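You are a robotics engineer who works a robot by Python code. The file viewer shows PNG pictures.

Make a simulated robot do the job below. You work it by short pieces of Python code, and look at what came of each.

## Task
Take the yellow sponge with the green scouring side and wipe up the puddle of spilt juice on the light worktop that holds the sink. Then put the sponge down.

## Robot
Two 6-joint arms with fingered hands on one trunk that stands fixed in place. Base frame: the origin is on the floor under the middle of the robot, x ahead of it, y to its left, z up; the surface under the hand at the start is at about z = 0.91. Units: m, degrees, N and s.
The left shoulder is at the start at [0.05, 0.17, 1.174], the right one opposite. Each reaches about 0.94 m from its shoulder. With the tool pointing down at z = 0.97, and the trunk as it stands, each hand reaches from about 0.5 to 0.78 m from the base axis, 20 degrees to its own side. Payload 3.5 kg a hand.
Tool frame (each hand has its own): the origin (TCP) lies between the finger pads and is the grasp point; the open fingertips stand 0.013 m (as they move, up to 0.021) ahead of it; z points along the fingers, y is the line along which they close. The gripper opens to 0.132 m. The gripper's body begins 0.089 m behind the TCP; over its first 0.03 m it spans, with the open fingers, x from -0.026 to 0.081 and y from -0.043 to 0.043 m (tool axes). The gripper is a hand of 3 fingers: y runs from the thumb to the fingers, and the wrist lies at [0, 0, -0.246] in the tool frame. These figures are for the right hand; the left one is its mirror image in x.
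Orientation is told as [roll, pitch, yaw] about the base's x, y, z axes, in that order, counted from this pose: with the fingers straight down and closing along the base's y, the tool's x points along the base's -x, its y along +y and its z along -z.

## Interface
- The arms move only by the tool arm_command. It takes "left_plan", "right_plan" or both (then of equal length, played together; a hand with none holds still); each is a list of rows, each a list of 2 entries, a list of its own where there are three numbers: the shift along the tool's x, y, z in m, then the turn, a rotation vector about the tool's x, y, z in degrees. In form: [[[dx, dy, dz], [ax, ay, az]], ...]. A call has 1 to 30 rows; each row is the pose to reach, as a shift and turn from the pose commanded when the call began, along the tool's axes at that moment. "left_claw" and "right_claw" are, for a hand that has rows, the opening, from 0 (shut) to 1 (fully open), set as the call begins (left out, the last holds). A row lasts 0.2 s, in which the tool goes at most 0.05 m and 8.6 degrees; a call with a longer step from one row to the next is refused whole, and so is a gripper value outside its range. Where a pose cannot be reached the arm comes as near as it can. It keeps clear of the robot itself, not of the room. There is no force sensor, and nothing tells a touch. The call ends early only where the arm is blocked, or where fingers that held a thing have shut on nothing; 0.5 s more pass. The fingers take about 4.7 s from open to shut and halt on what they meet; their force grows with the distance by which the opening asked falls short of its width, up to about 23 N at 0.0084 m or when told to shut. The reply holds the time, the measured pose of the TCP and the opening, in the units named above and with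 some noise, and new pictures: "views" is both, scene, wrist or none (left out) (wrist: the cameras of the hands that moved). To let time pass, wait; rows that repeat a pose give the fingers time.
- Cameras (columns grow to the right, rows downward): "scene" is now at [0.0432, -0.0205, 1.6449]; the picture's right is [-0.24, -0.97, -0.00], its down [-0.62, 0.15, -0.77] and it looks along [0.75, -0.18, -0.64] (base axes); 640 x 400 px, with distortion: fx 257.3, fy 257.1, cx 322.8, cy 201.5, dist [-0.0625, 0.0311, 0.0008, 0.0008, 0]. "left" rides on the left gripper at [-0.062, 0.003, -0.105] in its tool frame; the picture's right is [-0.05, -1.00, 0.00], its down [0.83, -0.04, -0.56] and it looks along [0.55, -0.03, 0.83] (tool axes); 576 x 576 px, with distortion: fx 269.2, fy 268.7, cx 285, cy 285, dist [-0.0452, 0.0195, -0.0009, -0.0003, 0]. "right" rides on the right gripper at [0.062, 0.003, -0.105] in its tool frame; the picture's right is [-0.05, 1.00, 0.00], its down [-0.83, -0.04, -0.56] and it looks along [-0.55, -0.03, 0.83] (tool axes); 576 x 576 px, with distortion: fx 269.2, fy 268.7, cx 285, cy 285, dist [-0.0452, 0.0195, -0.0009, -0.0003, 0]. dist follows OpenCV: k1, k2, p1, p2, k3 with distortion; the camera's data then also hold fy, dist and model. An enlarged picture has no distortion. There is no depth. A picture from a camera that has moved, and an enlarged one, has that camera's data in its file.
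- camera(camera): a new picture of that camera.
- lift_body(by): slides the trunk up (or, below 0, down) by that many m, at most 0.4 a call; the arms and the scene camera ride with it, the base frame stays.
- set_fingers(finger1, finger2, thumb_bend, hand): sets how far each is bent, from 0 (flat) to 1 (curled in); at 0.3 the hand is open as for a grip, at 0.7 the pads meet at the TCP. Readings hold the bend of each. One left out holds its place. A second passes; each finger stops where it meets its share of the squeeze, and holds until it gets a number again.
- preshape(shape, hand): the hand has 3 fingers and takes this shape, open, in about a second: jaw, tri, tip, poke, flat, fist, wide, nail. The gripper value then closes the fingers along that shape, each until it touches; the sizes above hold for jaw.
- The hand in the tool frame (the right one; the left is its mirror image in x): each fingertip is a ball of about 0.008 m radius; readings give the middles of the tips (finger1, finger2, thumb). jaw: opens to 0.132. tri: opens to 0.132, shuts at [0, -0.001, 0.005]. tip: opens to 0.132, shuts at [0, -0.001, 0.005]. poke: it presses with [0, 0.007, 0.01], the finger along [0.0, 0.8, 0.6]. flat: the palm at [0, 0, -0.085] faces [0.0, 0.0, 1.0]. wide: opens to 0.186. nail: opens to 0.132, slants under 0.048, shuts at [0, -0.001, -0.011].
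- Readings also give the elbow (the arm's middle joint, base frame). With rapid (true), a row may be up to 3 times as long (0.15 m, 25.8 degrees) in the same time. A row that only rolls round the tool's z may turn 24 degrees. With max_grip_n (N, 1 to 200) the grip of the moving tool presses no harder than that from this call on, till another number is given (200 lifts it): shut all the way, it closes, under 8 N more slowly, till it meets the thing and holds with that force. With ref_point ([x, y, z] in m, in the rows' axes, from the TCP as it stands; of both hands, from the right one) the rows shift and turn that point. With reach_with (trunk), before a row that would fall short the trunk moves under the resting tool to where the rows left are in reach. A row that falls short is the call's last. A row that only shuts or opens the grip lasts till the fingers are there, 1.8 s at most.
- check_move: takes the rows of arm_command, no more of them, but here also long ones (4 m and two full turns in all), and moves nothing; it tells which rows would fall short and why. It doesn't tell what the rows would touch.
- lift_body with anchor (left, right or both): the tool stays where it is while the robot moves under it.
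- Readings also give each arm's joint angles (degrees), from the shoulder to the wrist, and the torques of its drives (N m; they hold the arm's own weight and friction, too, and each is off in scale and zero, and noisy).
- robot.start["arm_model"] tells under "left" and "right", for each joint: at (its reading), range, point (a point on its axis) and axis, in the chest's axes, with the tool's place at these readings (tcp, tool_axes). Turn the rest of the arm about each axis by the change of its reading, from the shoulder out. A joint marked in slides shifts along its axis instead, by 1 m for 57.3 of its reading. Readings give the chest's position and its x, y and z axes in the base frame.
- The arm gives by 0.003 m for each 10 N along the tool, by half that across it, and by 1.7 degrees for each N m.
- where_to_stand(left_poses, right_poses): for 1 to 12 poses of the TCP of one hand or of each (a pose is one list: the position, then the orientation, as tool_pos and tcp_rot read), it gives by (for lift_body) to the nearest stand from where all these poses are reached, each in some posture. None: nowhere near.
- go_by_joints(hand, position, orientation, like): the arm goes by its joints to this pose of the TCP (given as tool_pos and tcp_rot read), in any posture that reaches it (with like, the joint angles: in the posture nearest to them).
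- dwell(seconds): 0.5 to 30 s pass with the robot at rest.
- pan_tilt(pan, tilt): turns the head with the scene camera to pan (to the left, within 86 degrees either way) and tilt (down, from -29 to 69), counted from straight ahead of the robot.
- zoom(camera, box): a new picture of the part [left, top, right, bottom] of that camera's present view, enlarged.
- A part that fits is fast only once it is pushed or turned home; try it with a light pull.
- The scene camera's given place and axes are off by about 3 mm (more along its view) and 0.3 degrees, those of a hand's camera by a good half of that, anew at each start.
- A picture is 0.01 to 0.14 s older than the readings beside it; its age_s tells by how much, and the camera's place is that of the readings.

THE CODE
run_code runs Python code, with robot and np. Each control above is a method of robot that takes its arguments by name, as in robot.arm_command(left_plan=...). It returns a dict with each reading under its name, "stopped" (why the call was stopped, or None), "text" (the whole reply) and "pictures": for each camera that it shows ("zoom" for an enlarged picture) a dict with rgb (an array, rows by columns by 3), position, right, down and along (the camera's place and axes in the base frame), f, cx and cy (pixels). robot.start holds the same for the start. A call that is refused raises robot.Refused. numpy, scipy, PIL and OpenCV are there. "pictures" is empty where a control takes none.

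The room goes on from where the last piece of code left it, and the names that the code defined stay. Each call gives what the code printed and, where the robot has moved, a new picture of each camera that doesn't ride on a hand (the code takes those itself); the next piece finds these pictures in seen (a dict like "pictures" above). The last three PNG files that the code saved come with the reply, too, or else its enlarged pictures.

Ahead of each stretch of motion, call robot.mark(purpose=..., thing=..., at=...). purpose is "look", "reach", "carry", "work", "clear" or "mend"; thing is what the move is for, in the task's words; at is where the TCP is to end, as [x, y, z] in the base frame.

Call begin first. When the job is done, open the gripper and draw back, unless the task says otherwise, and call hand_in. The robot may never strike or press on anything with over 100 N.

Request:
begin()

```text
The code runs in /workdir/runs/start0.
clock: 0.0
left_tool_pos: [0.5938, 0.1462, 1.1602]
left_tcp_rot: [0.0, 0.1, 0.0]
left_opening: 0.1322
left_shape: jaw
left_bend: [0.3, 0.3, 0.3]
left_fingertips: [[-0.0125, 0.0738, 0.0058], [0.0128, 0.0742, 0.0043], [0.0001, -0.0749, 0.0043]]
left_joint angles: [-2.4, 113.3, 0.0, 9.9, 0.0, -113.3, 92.4]
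left_joint torques: [0.04, 12.8, 0.21, 9.82, -0.06, -0.11, -0.06]
left_elbow: [0.5019, 0.1494, 1.367]
right_tool_pos: [0.5838, -0.3685, 1.1741]
right_tcp_rot: [0.0, 0.1, 0.0]
right_opening: 0.1318
right_shape: jaw
right_bend: [0.3, 0.3, 0.3]
right_fingertips: [[0.0122, 0.0748, 0.0047], [-0.0113, 0.0732, 0.0047], [-0.0003, -0.0752, 0.0037]]
right_joint angles: [20.4, 113.5, 0.0, 11.5, 0.0, -113.4, -110.4]
right_joint torques: [0.28, 13.36, -0.23, 9.34, -0.08, -0.03, -0.07]
right_elbow: [0.4952, -0.3363, 1.3793]
trunk travel left (down, up): [-0.659, 0.051]
chest position: [0.0009, -0.0005, 1.173]
chest axes: [[1.0, -0.0002, -0.0002], [0.0002, 1.0, 0.0003], [0.0002, -0.0003, 1.0]]
head pan, tilt: [-13.6, 39.6]
at 0 s; pictures: scene
```

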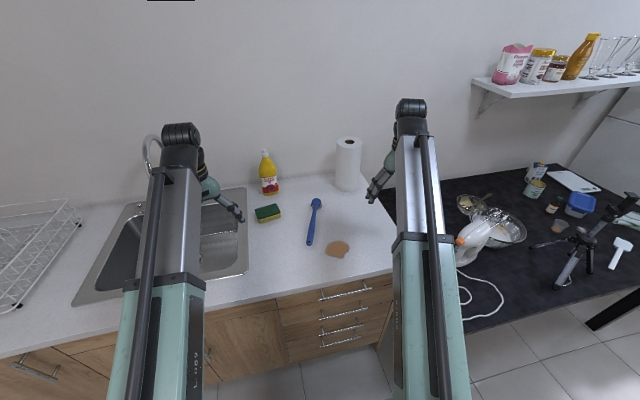

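```python
from PIL import Image
import cv2, json
print(robot.start.keys())
s=robot.start['pictures']['scene']
print({k:v for k,v in s.items() if k!='rgb'})
z=robot.zoom(camera='scene',box=[230,170,390,280]); 
Z1=z['pictures']['zoom']; print({k:v for k,v in Z1.items() if k!='rgb'}, Z1['rgb'].shape)
Image.fromarray(Z1['rgb']).save('z1.png')
L0=robot.camera(camera='left')['pictures']['left']; Image.fromarray(L0['rgb']).save('l0.png')
R0=robot.camera(camera='right')['pictures']['right']; Image.fromarray(R0['rgb']).save('r0.png')
print({k:v for k,v in L0.items() if k!='rgb'})
print({k:v for k,v in R0.items() if k!='rgb'})
print(robot.start['arm_model'])
```

```text
dict_keys(['stopped', 'text', 'clock', 'left_tool_pos', 'left_tcp_rot', 'left_opening', 'left_shape', 'left_bend', 'left_fingertips', 'left_joint angles', 'left_joint torques', 'left_elbow', 'right_tool_pos', 'right_tcp_rot', 'right_opening', 'right_shape', 'right_bend', 'right_fingertips', 'right_joint angles', 'right_joint torques', 'right_elbow', 'trunk travel left (down, up)', 'chest position', 'chest axes', 'head pan, tilt', 'pictures', 'arm_model'])
{'position': array([ 0.0432, -0.0205,  1.6449]), 'right': array([-2.354e-01, -9.719e-01, -2.000e-04]), 'down': array([-0.6198,  0.1502, -0.7702]), 'along': array([ 0.7486, -0.1812, -0.6378]), 'f': 257.3, 'cx': 322.8, 'cy': 201.5, 'fy': 257.1, 'dist': array([-0.0625,  0.0311,  0.0008,  0.0008,  0.    ]), 'model': 'radial', 'age_s': 0.023}
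{'position': array([ 0.0432, -0.0205,  1.6449]), 'right': array([-2.354e-01, -9.719e-01, -2.000e-04]), 'down': array([-0.6198,  0.1502, -0.7702]), 'along': array([ 0.7486, -0.1812, -0.6378]), 'f': 916.6, 'cx': 366.7, 'cy': 113.3, 'age_s': 0.023} (397, 640, 3)
{'position': array([0.6563, 0.1492, 1.266 ]), 'right': array([ 5.210e-02, -9.987e-01, -4.000e-04]), 'down': array([-0.8299, -0.0435,  0.5563]), 'along': array([-0.5555, -0.0287, -0.831 ]), 'f': 269.2, 'cx': 285.0, 'cy': 285.0, 'fy': 268.7, 'dist': array([-0.0452,  0.0195, -0.0009, -0.0003,  0.    ]), 'model': 'radial', 'age_s': 0.017}
{'position': array([ 0.5213, -0.3678,  1.2792]), 'right': array([5.210e-02, 9.986e-01, 6.000e-04]), 'down': array([ 0.8304, -0.0435,  0.5554]), 'along': array([ 0.5547, -0.0284, -0.8315]), 'f': 269.2, 'cx': 285.0, 'cy': 285.0, 'fy': 268.7, 'dist': array([-0.0452,  0.0195, -0.0009, -0.0003,  0.    ]), 'model': 'radial', 'age_s': 0.045}
{'left': {'at': [-2.4, 113.27, 0.01, 9.91, 0.0, -113.27, 92.38], 'range': [[-107.0, 107.0], [38.0, 138.0], [0.0, 0.0], [0.0, 16.0], [-164.0, 164.0], [-115.0, 115.0], [-172.0, 172.0]], 'point': [[0.0498, 0.1703, -0.1293], [0.0497, 0.1703, 0.0007], [0.3251, 0.1588, 0.1193], [0.5021, 0.1514, 0.1955], [0.5021, 0.1514, 0.1955], [0.5939, 0.1476, 0.2351], [0.5939, 0.1476, 0.1701]], 'axis': [[-0.0002, 0.0003, 1.0], [-0.0418, -0.9991, 0.0002], [0.0, 0.0, 0.0], [0.9178, -0.0383, 0.3953], [-0.9178, 0.0383, -0.3953], [-0.0418, -0.9991, 0.0002], [-0.0002, 0.0002, 1.0]], 'slides': [False, False, False, True, False, False, False], 'tcp': [0.594, 0.1475, -0.0113], 'tool_axes': [[-1.0, 0.0002, -0.0002], [0.0002, 1.0, -0.0002], [0.0002, -0.0002, -1.0]]}, 'right': {'at': [20.41, 113.45, 0.0, 11.45, 0.03, -113.42, -110.38], 'range': [[-107.0, 107.0], [38.0, 138.0], [0.0, 0.0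], [0.0, 16.0], [-164.0, 164.0], [-115.0, 115.0], [-172.0, 172.0]], 'point': [[0.0498, -0.1697, -0.1292], [0.0497, -0.1697, 0.0008], [0.3077, -0.2657, 0.1202], [0.4967, -0.336, 0.2078], [0.4967, -0.336, 0.2078], [0.5827, -0.368, 0.2476], [0.5827, -0.368, 0.1826]], 'axis': [[0.0002, -0.0003, -1.0], [-0.3488, -0.9372, 0.0002], [0.0, 0.0, 0.0], [0.8597, -0.3199, 0.3982], [0.8597, -0.3199, 0.3982], [-0.3486, -0.9373, -0.0003], [0.0009, 0.0, -1.0]], 'slides': [False, False, False, True, False, False, False], 'tcp': [0.5829, -0.368, 0.0013], 'tool_axes': [[-1.0, 0.0004, -0.0009], [0.0004, 1.0, 0.0], [0.0009, 0.0, -1.0]]}}
at 0 s; pictures: z1.png, l0.png, r0.png
```

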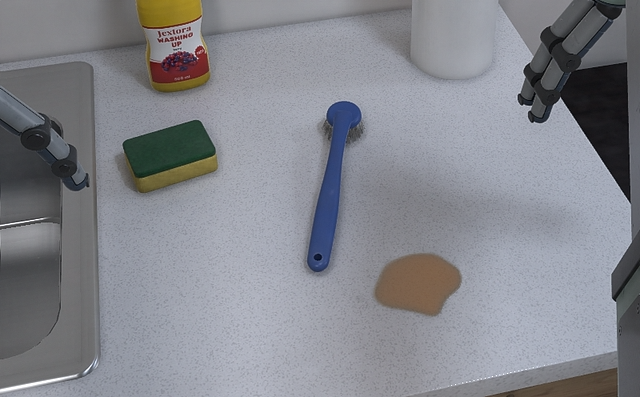

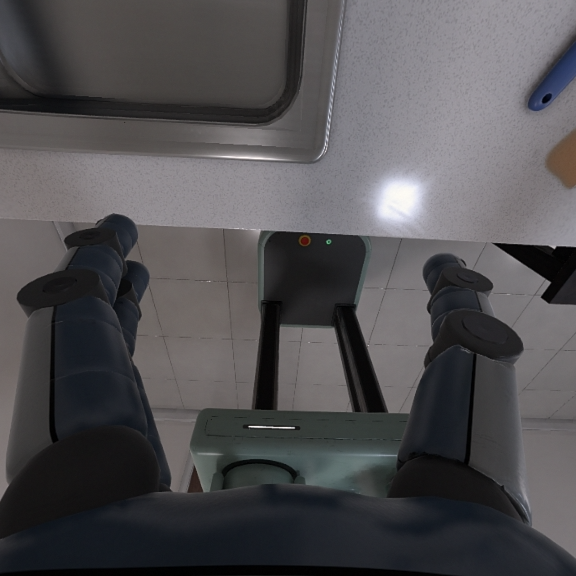

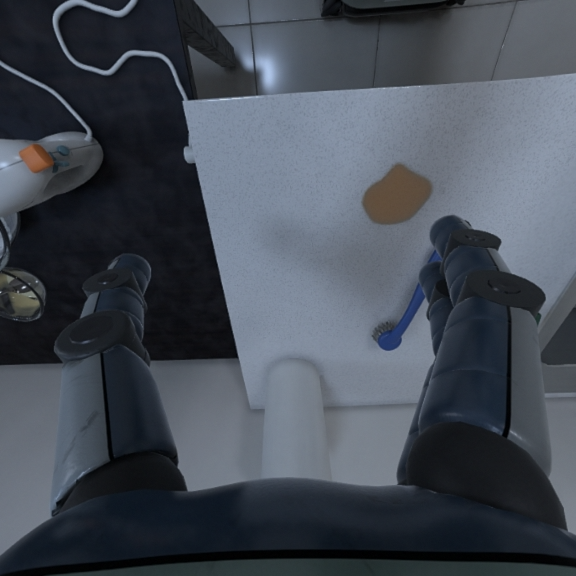

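```python
def ray(P,u,v):
    if 'dist' in P and P.get('dist') is not None:
        K=np.array([[P['f'],0,P['cx']],[0,P.get('fy',P['f']),P['cy']],[0,0,1.]])
        x,y=cv2.undistortPointsIter(np.array([[[u,v]]],float),K,np.array(P['dist'],float),None,None,(cv2.TERM_CRITERIA_COUNT,50,0))[0,0]
    else:
        x=(u-P['cx'])/P['f']; y=(v-P['cy'])/P.get('fy',P['f'])
    d=np.array(P['along'])+x*np.array(P['right'])+y*np.array(P['down'])
    return np.array(P['position']),d/np.linalg.norm(d)
def onz(P,u,v,z):
    o,d=ray(P,u,v); return o+d*(z-o[2])/d[2]
def tri(*obs):
    A=np.zeros((3,3));b=np.zeros(3);rs=[]
    for P,u,v in obs:
        o,d=ray(P,u,v);M=np.eye(3)-np.outer(d,d);A+=M;b+=M@o;rs.append((o,M))
    p=np.linalg.solve(A,b)
    return p,[float(np.linalg.norm(M@(p-o))) for o,M in rs]
def proj(P,p):
    q=np.array(p,float)-np.array(P['position'])
    c=np.array([q@P['right'],q@P['down'],q@P['along']])
    if P.get('dist') is not None:
        K=np.array([[P['f'],0,P['cx']],[0,P.get('fy',P['f']),P['cy']],[0,0,1.]])
        return cv2.projectPoints(c.reshape(1,1,3),np.zeros(3),np.zeros(3),K,np.array(P['dist'],float))[0][0,0]
    return np.array([P['cx']+P['f']*c[0]/c[2],P['cy']+P.get('fy',P['f'])*c[1]/c[2]])
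np.set_printoptions(precision=4,suppress=True)
print('brush hole',tri((Z1,318,257),(L0,547,98.5)))
print('brush head',tri((Z1,344,114),(R0,390,340)))
print('puddle tip',tri((Z1,436,315),(R0,399,164),(L0,571,188)))
Z2=robot.zoom(camera='scene',box=[243,194,293,234])['pictures']['zoom']; Image.fromarray(Z2['rgb']).save('z2.png')
Z3=robot.zoom(camera='scene',box=[298,222,368,272])['pictures']['zoom']; Image.fromarray(Z3['rgb']).save('z3.png')
Z4=robot.zoom(camera='right',box=[345,145,445,245])['pictures']['zoom']; Image.fromarray(Z4['rgb']).save('z4.png')
```

```text
brush hole (array([ 0.6779, -0.1239,  0.924 ]), [0.003690224499755371, 0.0036902244997555496])
brush head (array([ 0.8832, -0.1956,  0.9329]), [0.0006172290216803654, 0.0006172290216803322])
puddle tip (array([ 0.5885, -0.2249,  0.9097]), [0.0038012746629667287, 0.0004368130398455347, 0.003772310294418421])
at 0 s; pictures: z2.png, z3.png, z4.png
```

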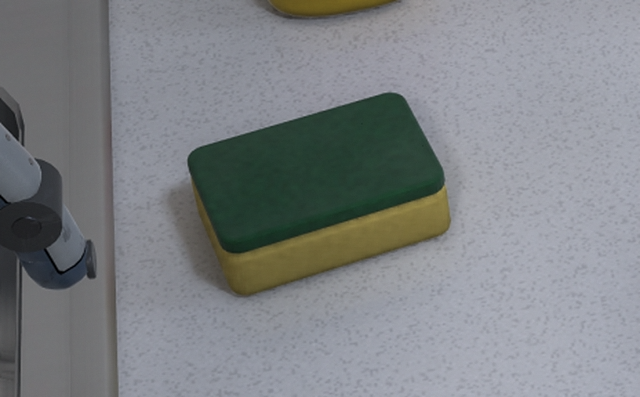

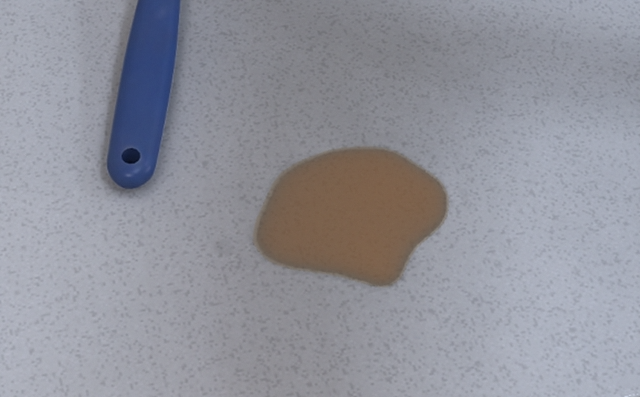

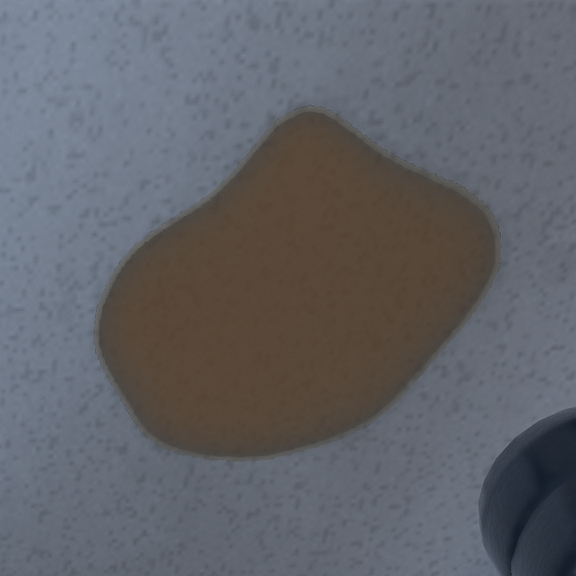

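```python
print('tip',tri((Z3,388,285),(Z4,309,107)))
for z in (0.905,0.91,0.915):
    print(z,'bottom', onz(Z2,236,298,z), onz(Z2,455,233,z))
for z in (0.935,0.94,0.945,0.95):
    c=[onz(Z2,u,v,z) for u,v in [(183,152),(400,89),(449,181),(228,247)]]
    print(z,np.array(c).round(4).tolist(),np.mean(c,0))
def outline(P,z):
    im=P['rgb'].astype(int)
    m=((im[...,0]-im[...,2])>12).astype(np.uint8)
    cs,_=cv2.findContours(m,cv2.RETR_EXTERNAL,cv2.CHAIN_APPROX_NONE)
    c=max(cs,key=cv2.contourArea)[:,0]
    return np.array([onz(P,u,v,z) for u,v in c[::5]])
for z in (0.905,0.91,0.915):
  for P in (Z3,Z4):
    o=outline(P,z); print(z,o.min(0),o.max(0),o.mean(0), cv2.contourArea((o[:,:2]*1000).astype(np.float32)))
print('brush end',onz(Z3,130,187,0.915),onz(Z3,158,160,0.92),onz(Z3,178,20,0.925))
print('edge',onz(R0,185,101,.91),onz(R0,575,74,.91),onz(R0,251,408,.91), onz(L0,0,219,.91),onz(L0,500,243,.91))
print('bottle',onz(Z1,180,92,.91),'towel',onz(Z1,455,79,.91), 'sink', onz(Z1,100,360,.91),onz(Z1,94,70,.91))
def topview(P,z=0.91,x0=0.45,x1=1.1,y0=-0.55,y1=0.3,res=0.001):
    xs=np.arange(x1,x0,-res); ys=np.arange(y1,y0,-res)
    X,Y=np.meshgrid(xs,ys,indexing='ij')
    q=np.stack([X,Y,np.full_like(X,z)],-1)-np.array(P['position'])
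    a=q@P['along']; x=(q@P['right'])/a; y=(q@P['down'])/a
    if P.get('dist') is not None:
        k1,k2,p1,p2,k3=P['dist']; r2=x*x+y*y; rad=1+k1*r2+k2*r2*r2
        x,y=x*rad+2*p1*x*y+p2*(r2+2*x*x), y*rad+p1*(r2+2*y*y)+2*p2*x*y
    u=P['f']*x+P['cx']; v=P.get('fy',P['f'])*y+P['cy']
    u[a<=0]=-1
    return cv2.remap(P['rgb'],u.astype(np.float32),v.astype(np.float32),cv2.INTER_LINEAR)
Image.fromarray(topview(s)).save('top.png')
Z5=robot.zoom(camera='scene',box=[220,130,390,236])['pictures']['zoom']; Image.fromarray(Z5['rgb']).save('z5.png')
```

```text
tip (array([ 0.5888, -0.2222,  0.9035]), [0.0003563260975264649, 0.00035632609752638423])
0.905 bottom [0.8317 0.0554 0.905 ] [ 0.8496 -0.0372  0.905 ]
0.91 bottom [0.8264 0.0549 0.91  ] [ 0.8442 -0.0371  0.91  ]
0.915 bottom [0.821  0.0544 0.915 ] [ 0.8387 -0.037   0.915 ]
0.935 [[0.8942, 0.0698, 0.935], [0.9143, -0.0238, 0.935], [0.8493, -0.0378, 0.935], [0.8303, 0.054, 0.935]] [0.872  0.0156 0.935 ]
0.94 [[0.8882, 0.0691, 0.94], [0.9082, -0.0237, 0.94], [0.8436, -0.0376, 0.94], [0.8248, 0.0535, 0.94]] [0.8662 0.0153 0.94  ]
0.945 [[0.8822, 0.0685, 0.945], [0.9021, -0.0237, 0.945], [0.8379, -0.0375, 0.945], [0.8193, 0.053, 0.945]] [0.8604 0.0151 0.945 ]
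0.95 [[0.8762, 0.0679, 0.95], [0.8959, -0.0237, 0.95], [0.8322, -0.0374, 0.95], [0.8137, 0.0525, 0.95]] [0.8545 0.0148 0.95  ]
0.905 [ 0.5883 -0.2635  0.905 ] [ 0.6716 -0.1687  0.905 ] [ 0.6318 -0.216   0.905 ] 5405.958909231704
0.905 [ 0.5899 -0.2648  0.905 ] [ 0.6705 -0.1732  0.905 ] [ 0.6318 -0.2185  0.905 ] 4993.160589620937
0.91 [ 0.5847 -0.2618  0.91  ] [ 0.6674 -0.1677  0.91  ] [ 0.6278 -0.2147  0.91  ] 5333.142908905167
0.91 [ 0.589  -0.2661  0.91  ] [ 0.6685 -0.1758  0.91  ] [ 0.6304 -0.2205  0.91  ] 4860.616525832098
0.915 [ 0.581  -0.2602  0.915 ] [ 0.6631 -0.1667  0.915 ] [ 0.6238 -0.2134  0.915 ] 5260.82005693391
0.915 [ 0.5881 -0.2675  0.915 ] [ 0.6665 -0.1784  0.915 ] [ 0.6289 -0.2225  0.915 ] 4729.854779808782
brush end [ 0.6634 -0.1182  0.915 ] [ 0.6722 -0.1336  0.92  ] [ 0.7561 -0.1616  0.925 ]
edge [ 0.5079 -0.4817  0.91  ] [ 0.5069 -0.0487  0.91  ] [ 1.1203 -0.4808  0.91  ] [0.5081 0.5405 0.91  ] [ 0.5089 -0.175   0.91  ]
bottle [ 1.0047 -0.0048  0.91  ] towel [ 0.9472 -0.3589  0.91  ] sink [0.6087 0.103  0.91  ] [1.0794 0.1028 0.91  ]
at 0 s; pictures: top.png, z5.png
```

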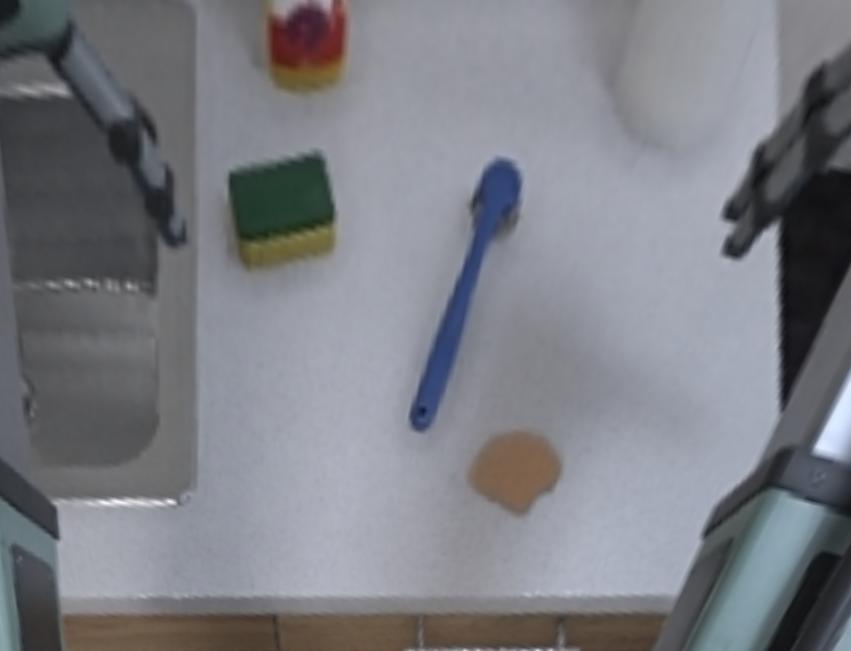

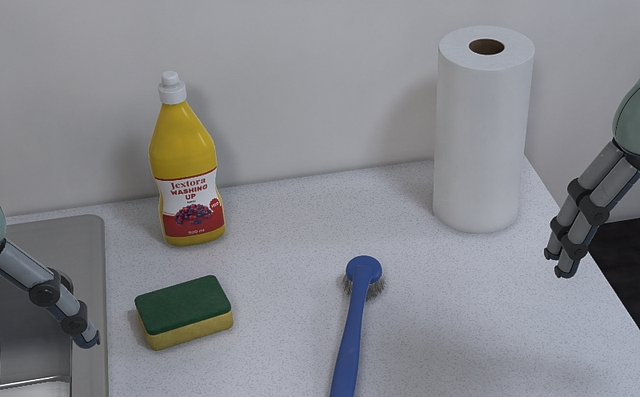

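```python
from scipy.spatial.transform import Rotation as Rot, Slerp
ZL=robot.zoom(camera='left',box=[456,110,576,250])['pictures']['zoom']
ZR=robot.zoom(camera='right',box=[390,70,560,220])['pictures']['zoom']
ZS=robot.zoom(camera='scene',box=[290,232,360,287])['pictures']['zoom']
def hp(im):
    g=cv2.cvtColor(im,cv2.COLOR_RGB2GRAY).astype(np.float32)
    return cv2.GaussianBlur(g,(0,0),1.5)-cv2.GaussianBlur(g,(0,0),8)
kw=dict(x0=0.52,x1=0.64,y0=-0.165,y1=-0.06,res=0.0005)
for z in (0.90,0.905,0.91):
    a,b,c=[hp(topview(P,z,**kw)) for P in (ZL,ZR,ZS)]
    out=[]
    for p,q in ((a,b),(a,c),(b,c)):
        r=cv2.matchTemplate(p,q[40:-40,40:-40],cv2.TM_CCOEFF_NORMED); _,mx,_,loc=cv2.minMaxLoc(r)
        out.append((round(mx,2),(loc[0]-40)*.5,(loc[1]-40)*.5))
    print(z,out)
kw=dict(x0=0.49,x1=0.70,y0=-0.25,y1=-0.04,res=0.0005)
Image.fromarray(np.hstack([topview(P,0.905,**kw) for P in (ZL,ZR,ZS)])).save('top.png')
R0m=np.diag([-1.,1,-1])
def Rm(rpy): return Rot.from_euler('xyz',rpy,degrees=True).as_matrix()@R0m
def rpy_of(R): return Rot.from_matrix(R@R0m.T).as_euler('xyz',degrees=True)
def row(p0,Ra,p,Rb): return [(Ra.T@(np.array(p)-p0)).tolist(), Rot.from_matrix(Ra.T@Rb).as_rotvec(degrees=True).tolist()]
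p0=np.array(robot.start['left_tool_pos']); Ra=Rm(robot.start['left_tcp_rot'])
for t in (34,36,38,40):
    Rb=Rm([0,-t,12]); p=np.array([0.873,0.0156,0.924])-0.0117*Rb[:,2]
    print(t,Rb[:,2],p,robot.check_move(left_plan=[row(p0,Ra,p,Rb)])['text'])
```

```text
0.9 [(0.96, 14.5, 1.0), (0.91, 12.5, 4.0), (0.91, -2.0, 3.0)]
0.905 [(0.93, 7.5, -1.0), (0.97, 9.5, -1.0), (0.94, 2.0, 0.0)]
0.91 [(0.94, 0.0, -2.5), (0.98, 6.5, -5.5), (0.94, 6.0, -3.0)]
34 [ 0.547   0.1163 -0.829 ] [0.8666 0.0142 0.9337] left hand would fall short: row 1 (row 1: joint 3 at its end (1 is at the shoulder); short by 0.018 m and 2.0 degrees; no clear posture reaches the last pose from here; it does with the tool turned by [6.0, -29.0, 0.0] degrees about the base axes; with reach_with the robot looks for a place from which the rows are in reach)
left fingertips at the last pose, as now bent (base frame): [[0.864, 0.09, 0.938], [0.845, 0.086, 0.925], [0.885, -0.058, 0.932]]
36 [ 0.5749  0.1222 -0.809 ] [0.8663 0.0142 0.9335] left hand would fall short: row 1 (row 1: joint 3 at its end (1 is at the shoulder); short by 0.007 m and 0.0 degrees; no clear posture reaches the last pose from here; it does with the tool turned by [6.0, -29.0, 0.0] degrees about the base axes; with reach_with the robot looks for a place from which the rows are in reach)
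left fingertips at the last pose, as now bent (base frame): [[0.864, 0.09, 0.938], [0.845, 0.086, 0.924], [0.885, -0.058, 0.932]]
38 [ 0.6022  0.128  -0.788 ] [0.866  0.0141 0.9332] every row is in reach
left fingertips at the last pose, as now bent (base frame): [[0.864, 0.09, 0.939], [0.845, 0.086, 0.924], [0.885, -0.058, 0.932]]
40 [ 0.6287  0.1336 -0.766 ] [0.8656 0.014  0.933 ] every row is in reach
left fingertips at the last pose, as now bent (base frame): [[0.863, 0.09, 0.939], [0.845, 0.086, 0.923], [0.884, -0.058, 0.932]]
at 0 s; pictures: scene, top.png
```

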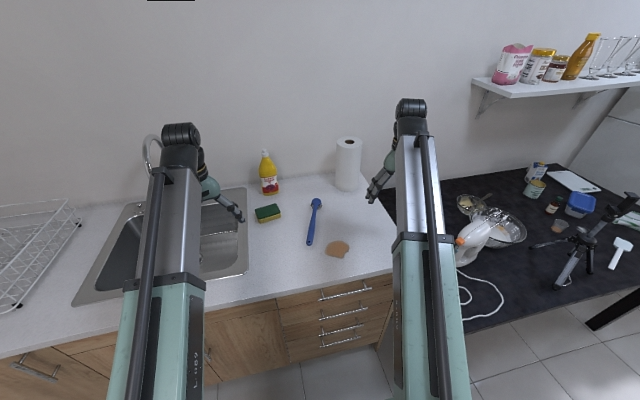

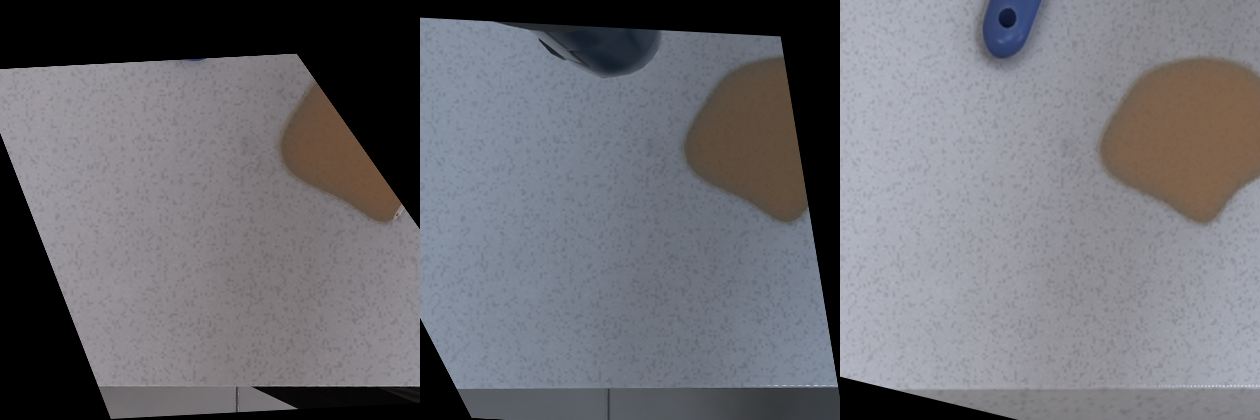

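```python
TILT=39
for yaw in (12,0,-12):
    for p in ([0.58,-0.215,0.935],[0.67,-0.24,0.935]):
        print(yaw,p,robot.check_move(left_plan=[row(p0,Ra,[0.8,0,1.0],Rm([0,-TILT,12])),row(p0,Ra,p,Rm([0,-TILT,yaw]))])['text'].split('\n')[0])
cmd={'p':np.array([0.594,0.1467,1.161]),'R':Rm([0,0.05,0])}
def ease(n): 
    t=np.arange(1,n+1)/n; return t*t*(3-2*t)
def play(poses,claw=None,views='wrist',check=True,**kw):
    rows=[row(cmd['p'],cmd['R'],p,R) for p,R in poses]
    if check:
        t=robot.check_move(left_plan=rows)['text']
        if 'every row is in reach' not in t: raise Exception(t)
    a=dict(left_plan=rows,views=views,**kw)
    if claw is not None: a['left_claw']=claw
    r=robot.arm_command(**a)
    cmd['p'],cmd['R']=np.array(poses[-1][0],float),poses[-1][1]
    print('stopped',r['stopped'],'cmd',cmd['p'],rpy_of(cmd['R']))
    for k in ('clock','left_tool_pos','left_tcp_rot','left_opening','left_bend','left_fingertips','left_joint angles','left_joint torques','chest position'): print(' ',k,r[k])
    return r
def bez(pts,Rb,n):
    pts=[cmd['p']]+[np.array(p,float) for p in pts]
    sl=Slerp([0,1],Rot.from_matrix([cmd['R'],Rb])); out=[]
    for t in ease(n):
        q=list(pts)
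        while len(q)>1: q=[a*(1-t)+b*t for a,b in zip(q,q[1:])]
        out.append((q[0],sl(min(t,1)).as_matrix()))
    return out
pre=[0.842,0.010,1.0]
robot.mark(purpose='reach',thing='yellow sponge with the green scouring side',at=[0.864,0.014,0.935])
r1=play(bez([[0.76,0.03,1.12],pre],Rm([0,-TILT,12]),13))
L1=r1['pictures']['left']; Image.fromarray(L1['rgb']).save('l1.png')
```

```text
12 [0.58, -0.215, 0.935] every row is in reach
12 [0.67, -0.24, 0.935] every row is in reach
0 [0.58, -0.215, 0.935] every row is in reach
0 [0.67, -0.24, 0.935] every row is in reach
-12 [0.58, -0.215, 0.935] every row is in reach
-12 [0.67, -0.24, 0.935] every row is in reach
stopped None cmd [0.842 0.01  1.   ] [  0. -39.  12.]
  clock 4.0
  left_tool_pos [0.8421, 0.0094, 1.0012]
  left_tcp_rot [-0.1, -39.1, 12.1]
  left_opening 0.1322
  left_bend [0.3, 0.3, 0.3]
  left_fingertips [[-0.0125, 0.0738, 0.0058], [0.0128, 0.0742, 0.0043], [0.0001, -0.0749, 0.0043]]
  left_joint angles [-16.6, 91.6, 0.0, 14.2, -20.7, -57.9, 124.4]
  left_joint torques [0.37, 16.75, 0.17, -0.1, -0.3, 0.33, -0.12]
  chest position [0.001, -0.0007, 1.173]
at 4 s; pictures: scene, l1.png
```

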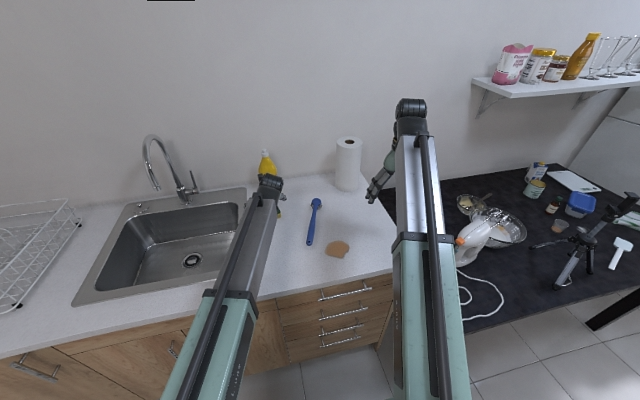

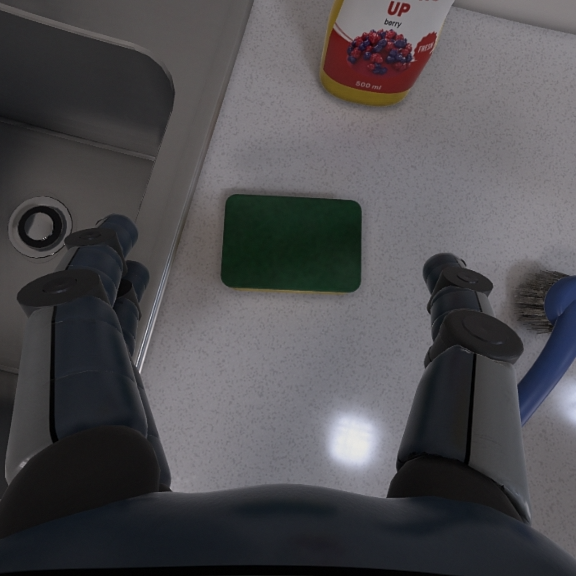

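```python
ZA=robot.zoom(camera='left',box=[200,155,380,335])['pictures']['zoom']; Image.fromarray(ZA['rgb']).save('za.png')
ZB=robot.zoom(camera='left',box=[150,90,450,390])['pictures']['zoom']
def green(P,z):
    im=cv2.GaussianBlur(P['rgb'],(0,0),1).astype(int)
    m=((im[...,1]>1.25*im[...,0])&(im[...,1]>1.08*im[...,2])).astype(np.uint8)
    cs,_=cv2.findContours(m,cv2.RETR_EXTERNAL,cv2.CHAIN_APPROX_NONE)
    c=max(cs,key=cv2.contourArea)[:,0]
    o=np.array([onz(P,u,v,z) for u,v in c[::3]])
    return cv2.minAreaRect((o[:,:2]*1000).astype(np.float32))
for z in (0.93,0.935,0.94): print(z,green(ZA,z),green(Z2,z))
def match(P,Q,z,m=30,**kw):
    p,q=hp(topview(P,z,res=0.0005,**kw)),hp(topview(Q,z,res=0.0005,**kw))
    r=cv2.matchTemplate(p,q[m:-m,m:-m],cv2.TM_CCOEFF_NORMED); _,mx,_,loc=cv2.minMaxLoc(r)
    return (round(mx,2),(loc[0]-m)*.5,(loc[1]-m)*.5)
for z in (0.90,0.905,0.91,0.915):
    print(z,'L1-L0',match(L1,L0,z,x0=0.675,x1=0.75,y0=-0.07,y1=0.07,m=24),'L1-scene',match(ZB,Z2,z,x0=0.77,x1=0.83,y0=-0.07,y1=0.07,m=24))
kw=dict(x0=0.65,x1=0.95,y0=-0.15,y1=0.15,res=0.0007)
Image.fromarray(np.hstack([topview(P,0.907,**kw) for P in (L0,L1,Z1)])).save('top.png')
R1=robot.camera(camera='right')['pictures']['right']; Image.fromarray(R1['rgb']).save('r1.png')
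```

```text
0.93 ((873.4134521484375, 8.826862335205078), (68.59759521484375, 100.1318588256836), 11.976466178894043) ((875.3914794921875, 16.100811004638672), (71.41447448730469, 95.8968734741211), 12.16326904296875)
0.935 ((872.10009765625, 8.826187133789062), (66.79617309570312, 97.50234985351562), 11.976469039916992) ((869.5712280273438, 15.844806671142578), (70.91499328613281, 95.22615051269531), 12.163288116455078)
0.94 ((870.7867431640625, 8.825458526611328), (64.99467468261719, 94.87284088134766), 11.976441383361816) ((863.7508544921875, 15.588821411132812), (70.41545104980469, 94.55548095703125), 12.163233757019043)
0.9 L1-L0 (0.31, -4.5, 8.0) L1-scene (0.29, 7.0, 6.0)
0.905 L1-L0 (0.34, -2.5, 4.5) L1-scene (0.82, 7.0, 0.5)
0.91 L1-L0 (0.34, -0.5, 1.0) L1-scene (0.93, 6.5, -5.0)
0.915 L1-L0 (0.32, 1.5, -2.5) L1-scene (0.67, 6.0, -10.5)
at 4 s; pictures: za.png, top.png, r1.png
```

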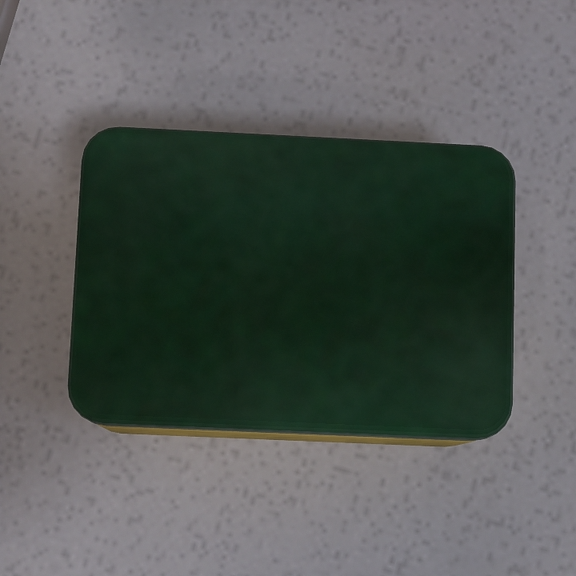

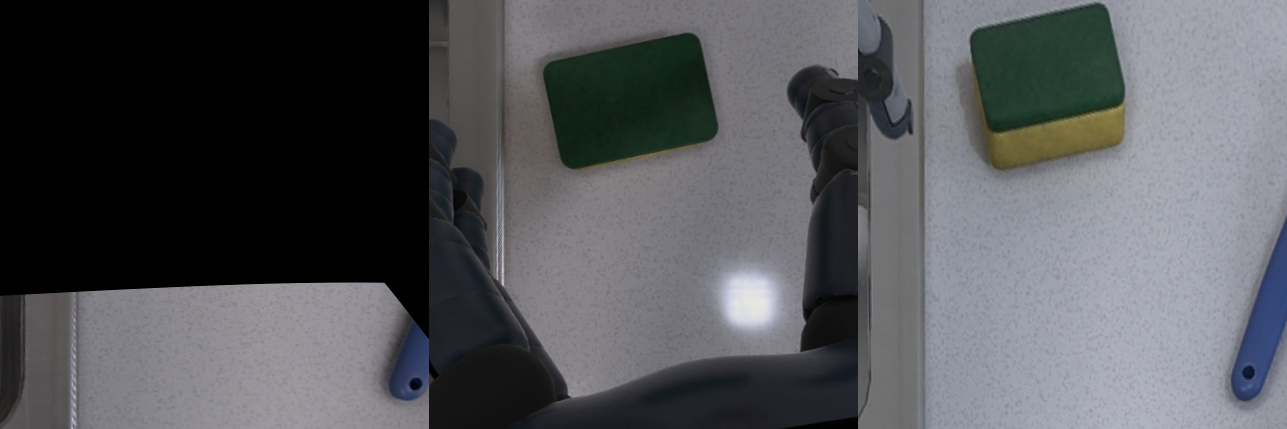

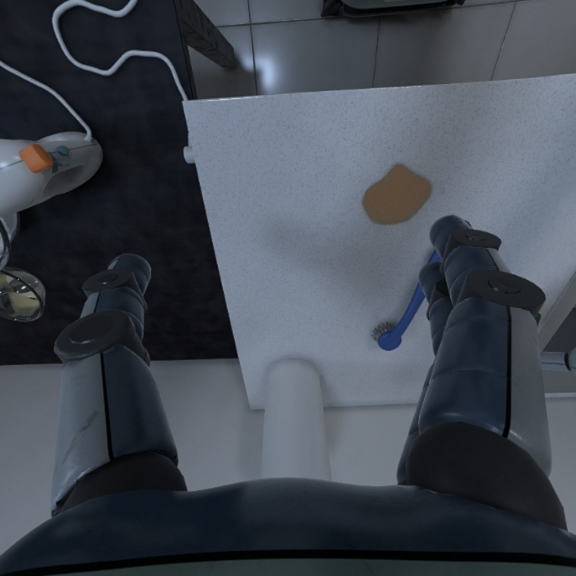

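```python
Rg=Rm([0,-TILT,12]); pg=np.array([0.864,0.0078,0.9375])
r2=play(bez([[0.862,0.008,0.975],pg],Rg,7),claw=0.88)
L2=r2['pictures']['left']; Image.fromarray(L2['rgb']).save('l2.png')
ZC=robot.zoom(camera='left',box=[130,110,450,430])['pictures']['zoom']
for z in (0.935,0.94,0.945): print(z,green(ZA,z),green(ZC,z))
for z in (0.905,0.91,0.915):
    print(z,'L1-L2',match(L1,L2,z,x0=0.92,x1=0.99,y0=-0.05,y1=0.06,m=24),match(L1,L2,z,x0=0.77,x1=0.82,y0=-0.04,y1=0.03,m=20))
```

```text
stopped None cmd [0.864  0.0078 0.9375] [  0. -39.  12.]
  clock 5.9
  left_tool_pos [0.8648, 0.0082, 0.9382]
  left_tcp_rot [-0.1, -39.1, 12.1]
  left_opening 0.1147
  left_bend [0.35, 0.35, 0.35]
  left_fingertips [[-0.0121, 0.0661, 0.0048], [0.0132, 0.0654, 0.0054], [0.0001, -0.067, 0.0047]]
  left_joint angles [-16.3, 86.5, 0.0, 15.5, -21.8, -52.9, 126.3]
  left_joint torques [0.17, 16.45, 0.18, -1.66, -0.34, 0.48, -0.08]
  chest position [0.001, -0.0007, 1.173]
0.935 ((872.10009765625, 8.826187133789062), (66.79617309570312, 97.50234985351562), 11.976469039916992) ((871.83203125, 8.607101440429688), (67.64295196533203, 98.97476196289062), 12.091184616088867)
0.94 ((870.7867431640625, 8.825458526611328), (64.99467468261719, 94.87284088134766), 11.976441383361816) ((870.7708740234375, 8.513786315917969), (64.90654754638672, 94.97098541259766), 12.091060638427734)
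0.945 ((869.473388671875, 8.82476806640625), (63.19330978393555, 92.24333190917969), 11.976454734802246) ((869.7095947265625, 8.42043685913086), (62.17018127441406, 90.96714782714844), 12.091100692749023)
0.905 L1-L2 (0.91, -0.5, 0.5) (0.9, -0.5, -1.0)
0.91 L1-L2 (0.91, -0.5, 0.0) (0.88, -0.5, 0.0)
0.915 L1-L2 (0.89, -0.5, -0.5) (0.84, -0.5, 1.0)
at 6 s; pictures: scene, l2.png
```

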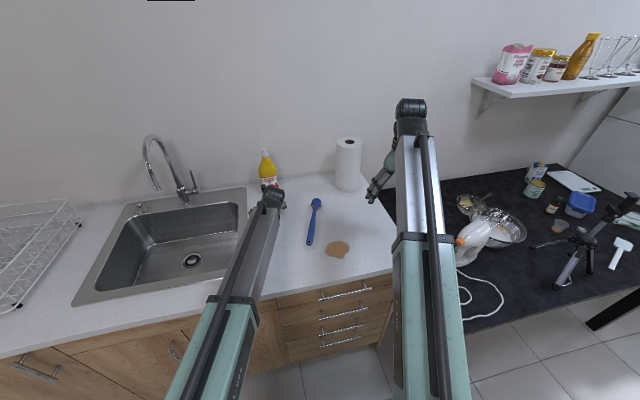

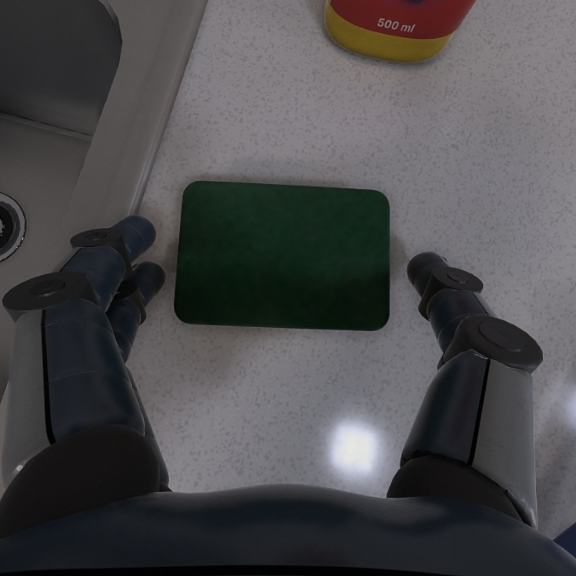

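```python
pg=np.array([0.8668,0.0079,0.932])
r3=play(bez([pg],Rg,2),views='none')
r4=play([(pg,Rg)],claw=0.0,max_grip_n=12)
L4=r4['pictures']['left']; Image.fromarray(L4['rgb']).save('l4.png')
print(r4['text'])
ZC=robot.zoom(camera='left',box=[130,110,450,430])['pictures']['zoom']; Image.fromarray(ZC['rgb']).save('zc.png')
print(green(ZC,0.94))
```

```text
stopped None cmd [0.8668 0.0079 0.932 ] [  0. -39.  12.]
  clock 6.6
  left_tool_pos [0.8665, 0.0084, 0.9328]
  left_tcp_rot [-0.1, -39.0, 12.1]
  left_opening 0.1147
  left_bend [0.35, 0.35, 0.35]
  left_fingertips [[-0.0121, 0.0661, 0.0048], [0.0132, 0.0654, 0.0054], [0.0001, -0.067, 0.0047]]
  left_joint angles [-16.2, 86.0, 0.0, 15.7, -21.9, -52.5, 126.4]
  left_joint torques [0.43, 16.39, 0.13, -2.03, -0.38, 0.47, -0.06]
  chest position [0.0011, -0.0007, 1.173]
stopped None cmd [0.8668 0.0079 0.932 ] [  0. -39.  12.]
  clock 9.5
  left_tool_pos [0.866, 0.0086, 0.9344]
  left_tcp_rot [-0.2, -39.0, 12.2]
  left_opening 0.0567
  left_bend [0.54, 0.54, 0.52]
  left_fingertips [[-0.0124, 0.0341, 0.0056], [0.0111, 0.0353, 0.0054], [0.0008, -0.0393, 0.0044]]
  left_joint angles [-16.2, 86.0, 0.0, 15.7, -21.9, -52.4, 126.4]
  left_joint torques [0.3, 15.49, 0.2, -2.61, -0.27, 0.02, -0.09]
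  chest position [0.0009, -0.0008, 1.1731]
clock: 9.5
left_tool_pos: [0.866, 0.0086, 0.9344]
left_tcp_rot: [-0.2, -39.0, 12.2]
left_opening: 0.0567
left_shape: jaw
left_bend: [0.54, 0.54, 0.52]
left_fingertips: [[-0.0124, 0.0341, 0.0056], [0.0111, 0.0353, 0.0054], [0.0008, -0.0393, 0.0044]]
left_joint angles: [-16.2, 86.0, 0.0, 15.7, -21.9, -52.4, 126.4]
left_joint torques: [0.3, 15.49, 0.2, -2.61, -0.27, 0.02, -0.09]
left_elbow: [0.6174, 0.0055, 1.1316]
right_tool_pos: [0.5838, -0.3685, 1.174]
right_tcp_rot: [0.1, 0.1, 0.0]
right_opening: 0.1318
right_shape: jaw
right_bend: [0.3, 0.3, 0.3]
right_fingertips: [[0.0122, 0.0748, 0.0047], [-0.0113, 0.0732, 0.0047], [-0.0003, -0.0752, 0.0037]]
right_joint angles: [20.4, 113.5, 0.0, 11.4, 0.0, -113.4, -110.4]
right_joint torques: [0.22, 12.93, -0.32, 9.78, 0.04, -0.02, -0.1]
right_elbow: [0.4952, -0.3363, 1.3793]
left joints allow a turn about the tool's z of: [300.0, -40.0]
trunk travel left (down, up): [-0.659, 0.051]
chest position: [0.0009, -0.0008, 1.1731]
chest axes: [[1.0, 0.0, -0.0002], [0.0, 1.0, 0.0005], [0.0002, -0.0005, 1.0]]
head pan, tilt: [-13.6, 39.6]
((870.7124633789062, 3.9214515686035156), (70.89797973632812, 78.92386627197266), 7.32616662979126)
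at 10 s; pictures: scene, l4.png, zc.png
```

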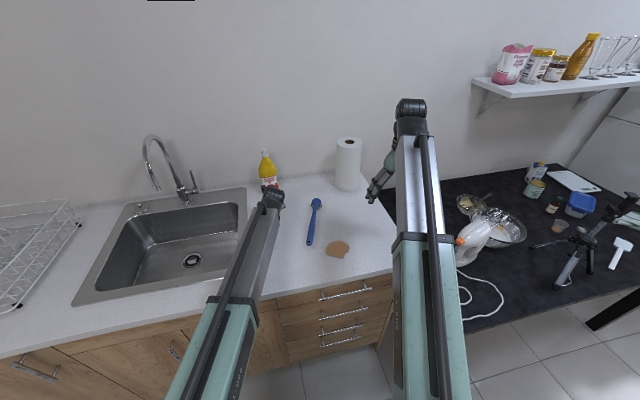

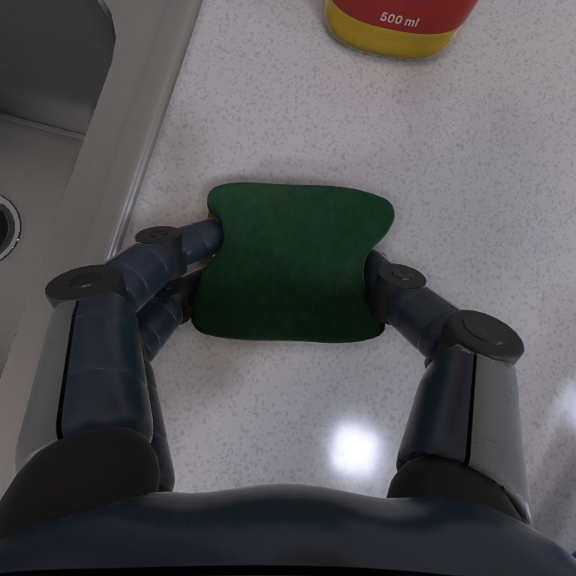

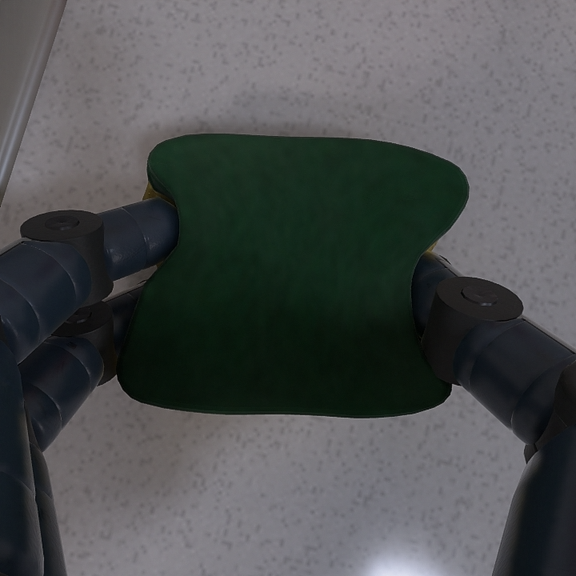

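```python
Rw=Rm([0,-TILT,-8])
hov=np.array([0.598,-0.238,0.958])
robot.mark(purpose='carry',thing='sponge to the puddle of spilt juice',at=hov.tolist())
r5=play(bez([[0.862,0.007,1.03],[0.63,-0.21,1.05],hov],Rw,17),claw=0.5)
L5=r5['pictures']['left']; Image.fromarray(L5['rgb']).save('l5.png')
ZR=robot.zoom(camera='right',box=[300,70,480,250])['pictures']['zoom']; Image.fromarray(ZR['rgb']).save('zr.png')
ZS=robot.zoom(camera='scene',box=[290,210,400,280])['pictures']['zoom']; Image.fromarray(ZS['rgb']).save('zs.png')
```

```text
stopped None cmd [ 0.598 -0.238  0.958] [ -0. -39.  -8.]
  clock 13.6
  left_tool_pos [0.5989, -0.2368, 0.9595]
  left_tcp_rot [0.0, -39.1, -7.9]
  left_opening 0.063
  left_bend [0.52, 0.5, 0.51]
  left_fingertips [[-0.0129, 0.0364, 0.0062], [0.0116, 0.0407, 0.0045], [0.0004, -0.0426, 0.0043]]
  left_joint angles [-44.3, 87.6, 0.0, 7.5, -26.4, -57.3, 134.8]
  left_joint torques [-0.1, 13.07, 0.27, -1.06, -0.42, 0.42, -0.04]
  chest position [0.0007, -0.001, 1.173]
at 14 s; pictures: scene, l5.png, zr.png, zs.png
```

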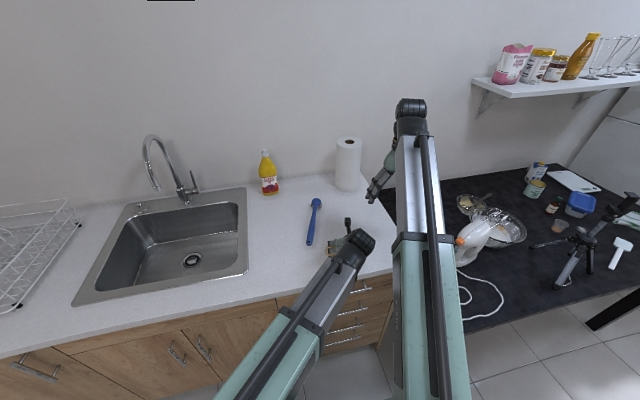

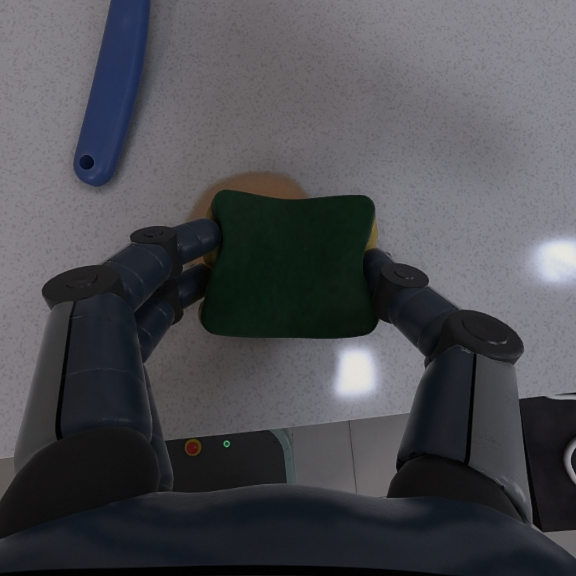

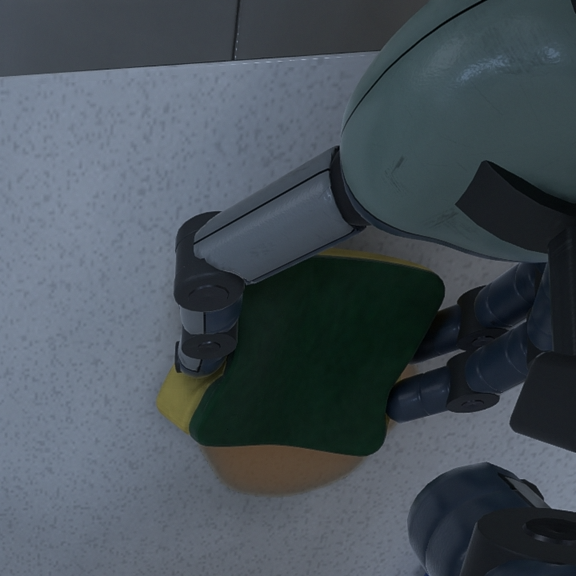

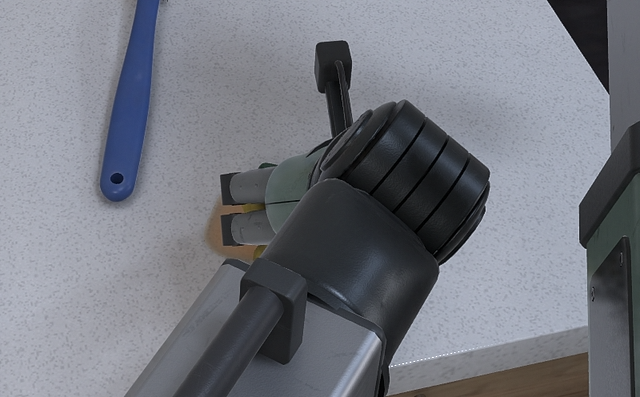

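```python
ZC=robot.zoom(camera='left',box=[170,140,410,380])['pictures']['zoom']; Image.fromarray(np.clip(ZC['rgb']*1.6,0,255).astype(np.uint8)).save('zc.png')
print('far right top',tri((ZR,198,440),(L5,371,198)))
print('far left top',tri((ZR,380,451),(L5,216,193)))
print('near left top',tri((ZR,441,279),(L5,204,329)))
print('far right bottom',tri((ZR,158,405),(L5,377,228)))
print('puddle far',onz(L5,255,171,.91),'brush end',onz(L5,97,185,.918),onz(L5,114,170,.918),onz(L5,140,80,.925))
```

```text
far right top (array([ 0.6264, -0.2794,  0.961 ]), [0.0007525463883755674, 0.0007525463883755377])
far left top (array([ 0.6329, -0.2104,  0.9647]), [0.0006156819638097271, 0.0006156819638097362])
near left top (array([ 0.575 , -0.1979,  0.9534]), [0.00018297795815953456, 0.0001829779581595074])
far right bottom (array([ 0.6191, -0.2904,  0.9367]), [0.0005911282890433633, 0.0005911282890434902])
puddle far [ 0.6721 -0.2262  0.91  ] brush end [ 0.6673 -0.1289  0.918 ] [ 0.6761 -0.1396  0.918 ] [ 0.7292 -0.1611  0.925 ]
at 14 s; pictures: zc.png
```

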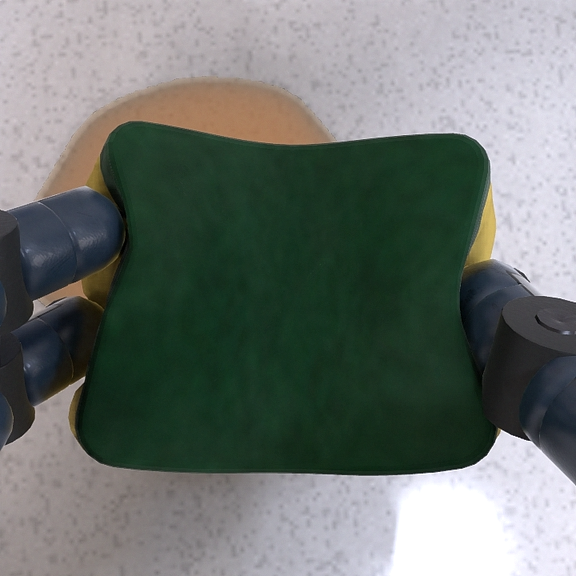

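```python
C=np.array([0.630,-0.220]); zw=0.930
def circ(a,r): return np.array([C[0]+r*np.cos(np.radians(a)),C[1]+r*np.sin(np.radians(a)),zw])
poses=[(np.array([0.600,-0.238,0.950]),Rw),(np.array([0.602,-0.238,0.939]),Rw),(np.array([0.604,-0.238,0.932]),Rw)]
for a,r in zip(np.linspace(218,360,12),np.linspace(0.030,0.025,12)): poses.append((circ(a,r),Rw))
robot.mark(purpose='work',thing='wipe up the puddle of spilt juice',at=poses[-1][0].tolist())
r6=play(poses)
L6=r6['pictures']['left']; Image.fromarray(L6['rgb']).save('l6.png')
ZR=robot.zoom(camera='right',box=[310,100,490,280])['pictures']['zoom']; Image.fromarray(np.clip(ZR['rgb']*1.4,0,255).astype(np.uint8)).save('zr.png')
ZS=robot.zoom(camera='scene',box=[290,210,400,280])['pictures']['zoom']; Image.fromarray(ZS['rgb']).save('zs.png')
```

```text
stopped None cmd [ 0.655 -0.22   0.93 ] [  0. -39.  -8.]
  clock 17.0
  left_tool_pos [0.6552, -0.2206, 0.9323]
  left_tcp_rot [-0.2, -39.1, -7.8]
  left_opening 0.0666
  left_bend [0.51, 0.5, 0.5]
  left_fingertips [[-0.0118, 0.0392, 0.0055], [0.0116, 0.0407, 0.0045], [0.0002, -0.042, 0.0051]]
  left_joint angles [-39.1, 85.1, 0.0, 9.4, -24.1, -52.8, 130.4]
  left_joint torques [1.52, 11.74, 0.19, -3.3, -0.5, -0.18, -0.13]
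  chest position [0.0006, -0.001, 1.1731]
at 17 s; pictures: scene, l6.png, zr.png, zs.png
```

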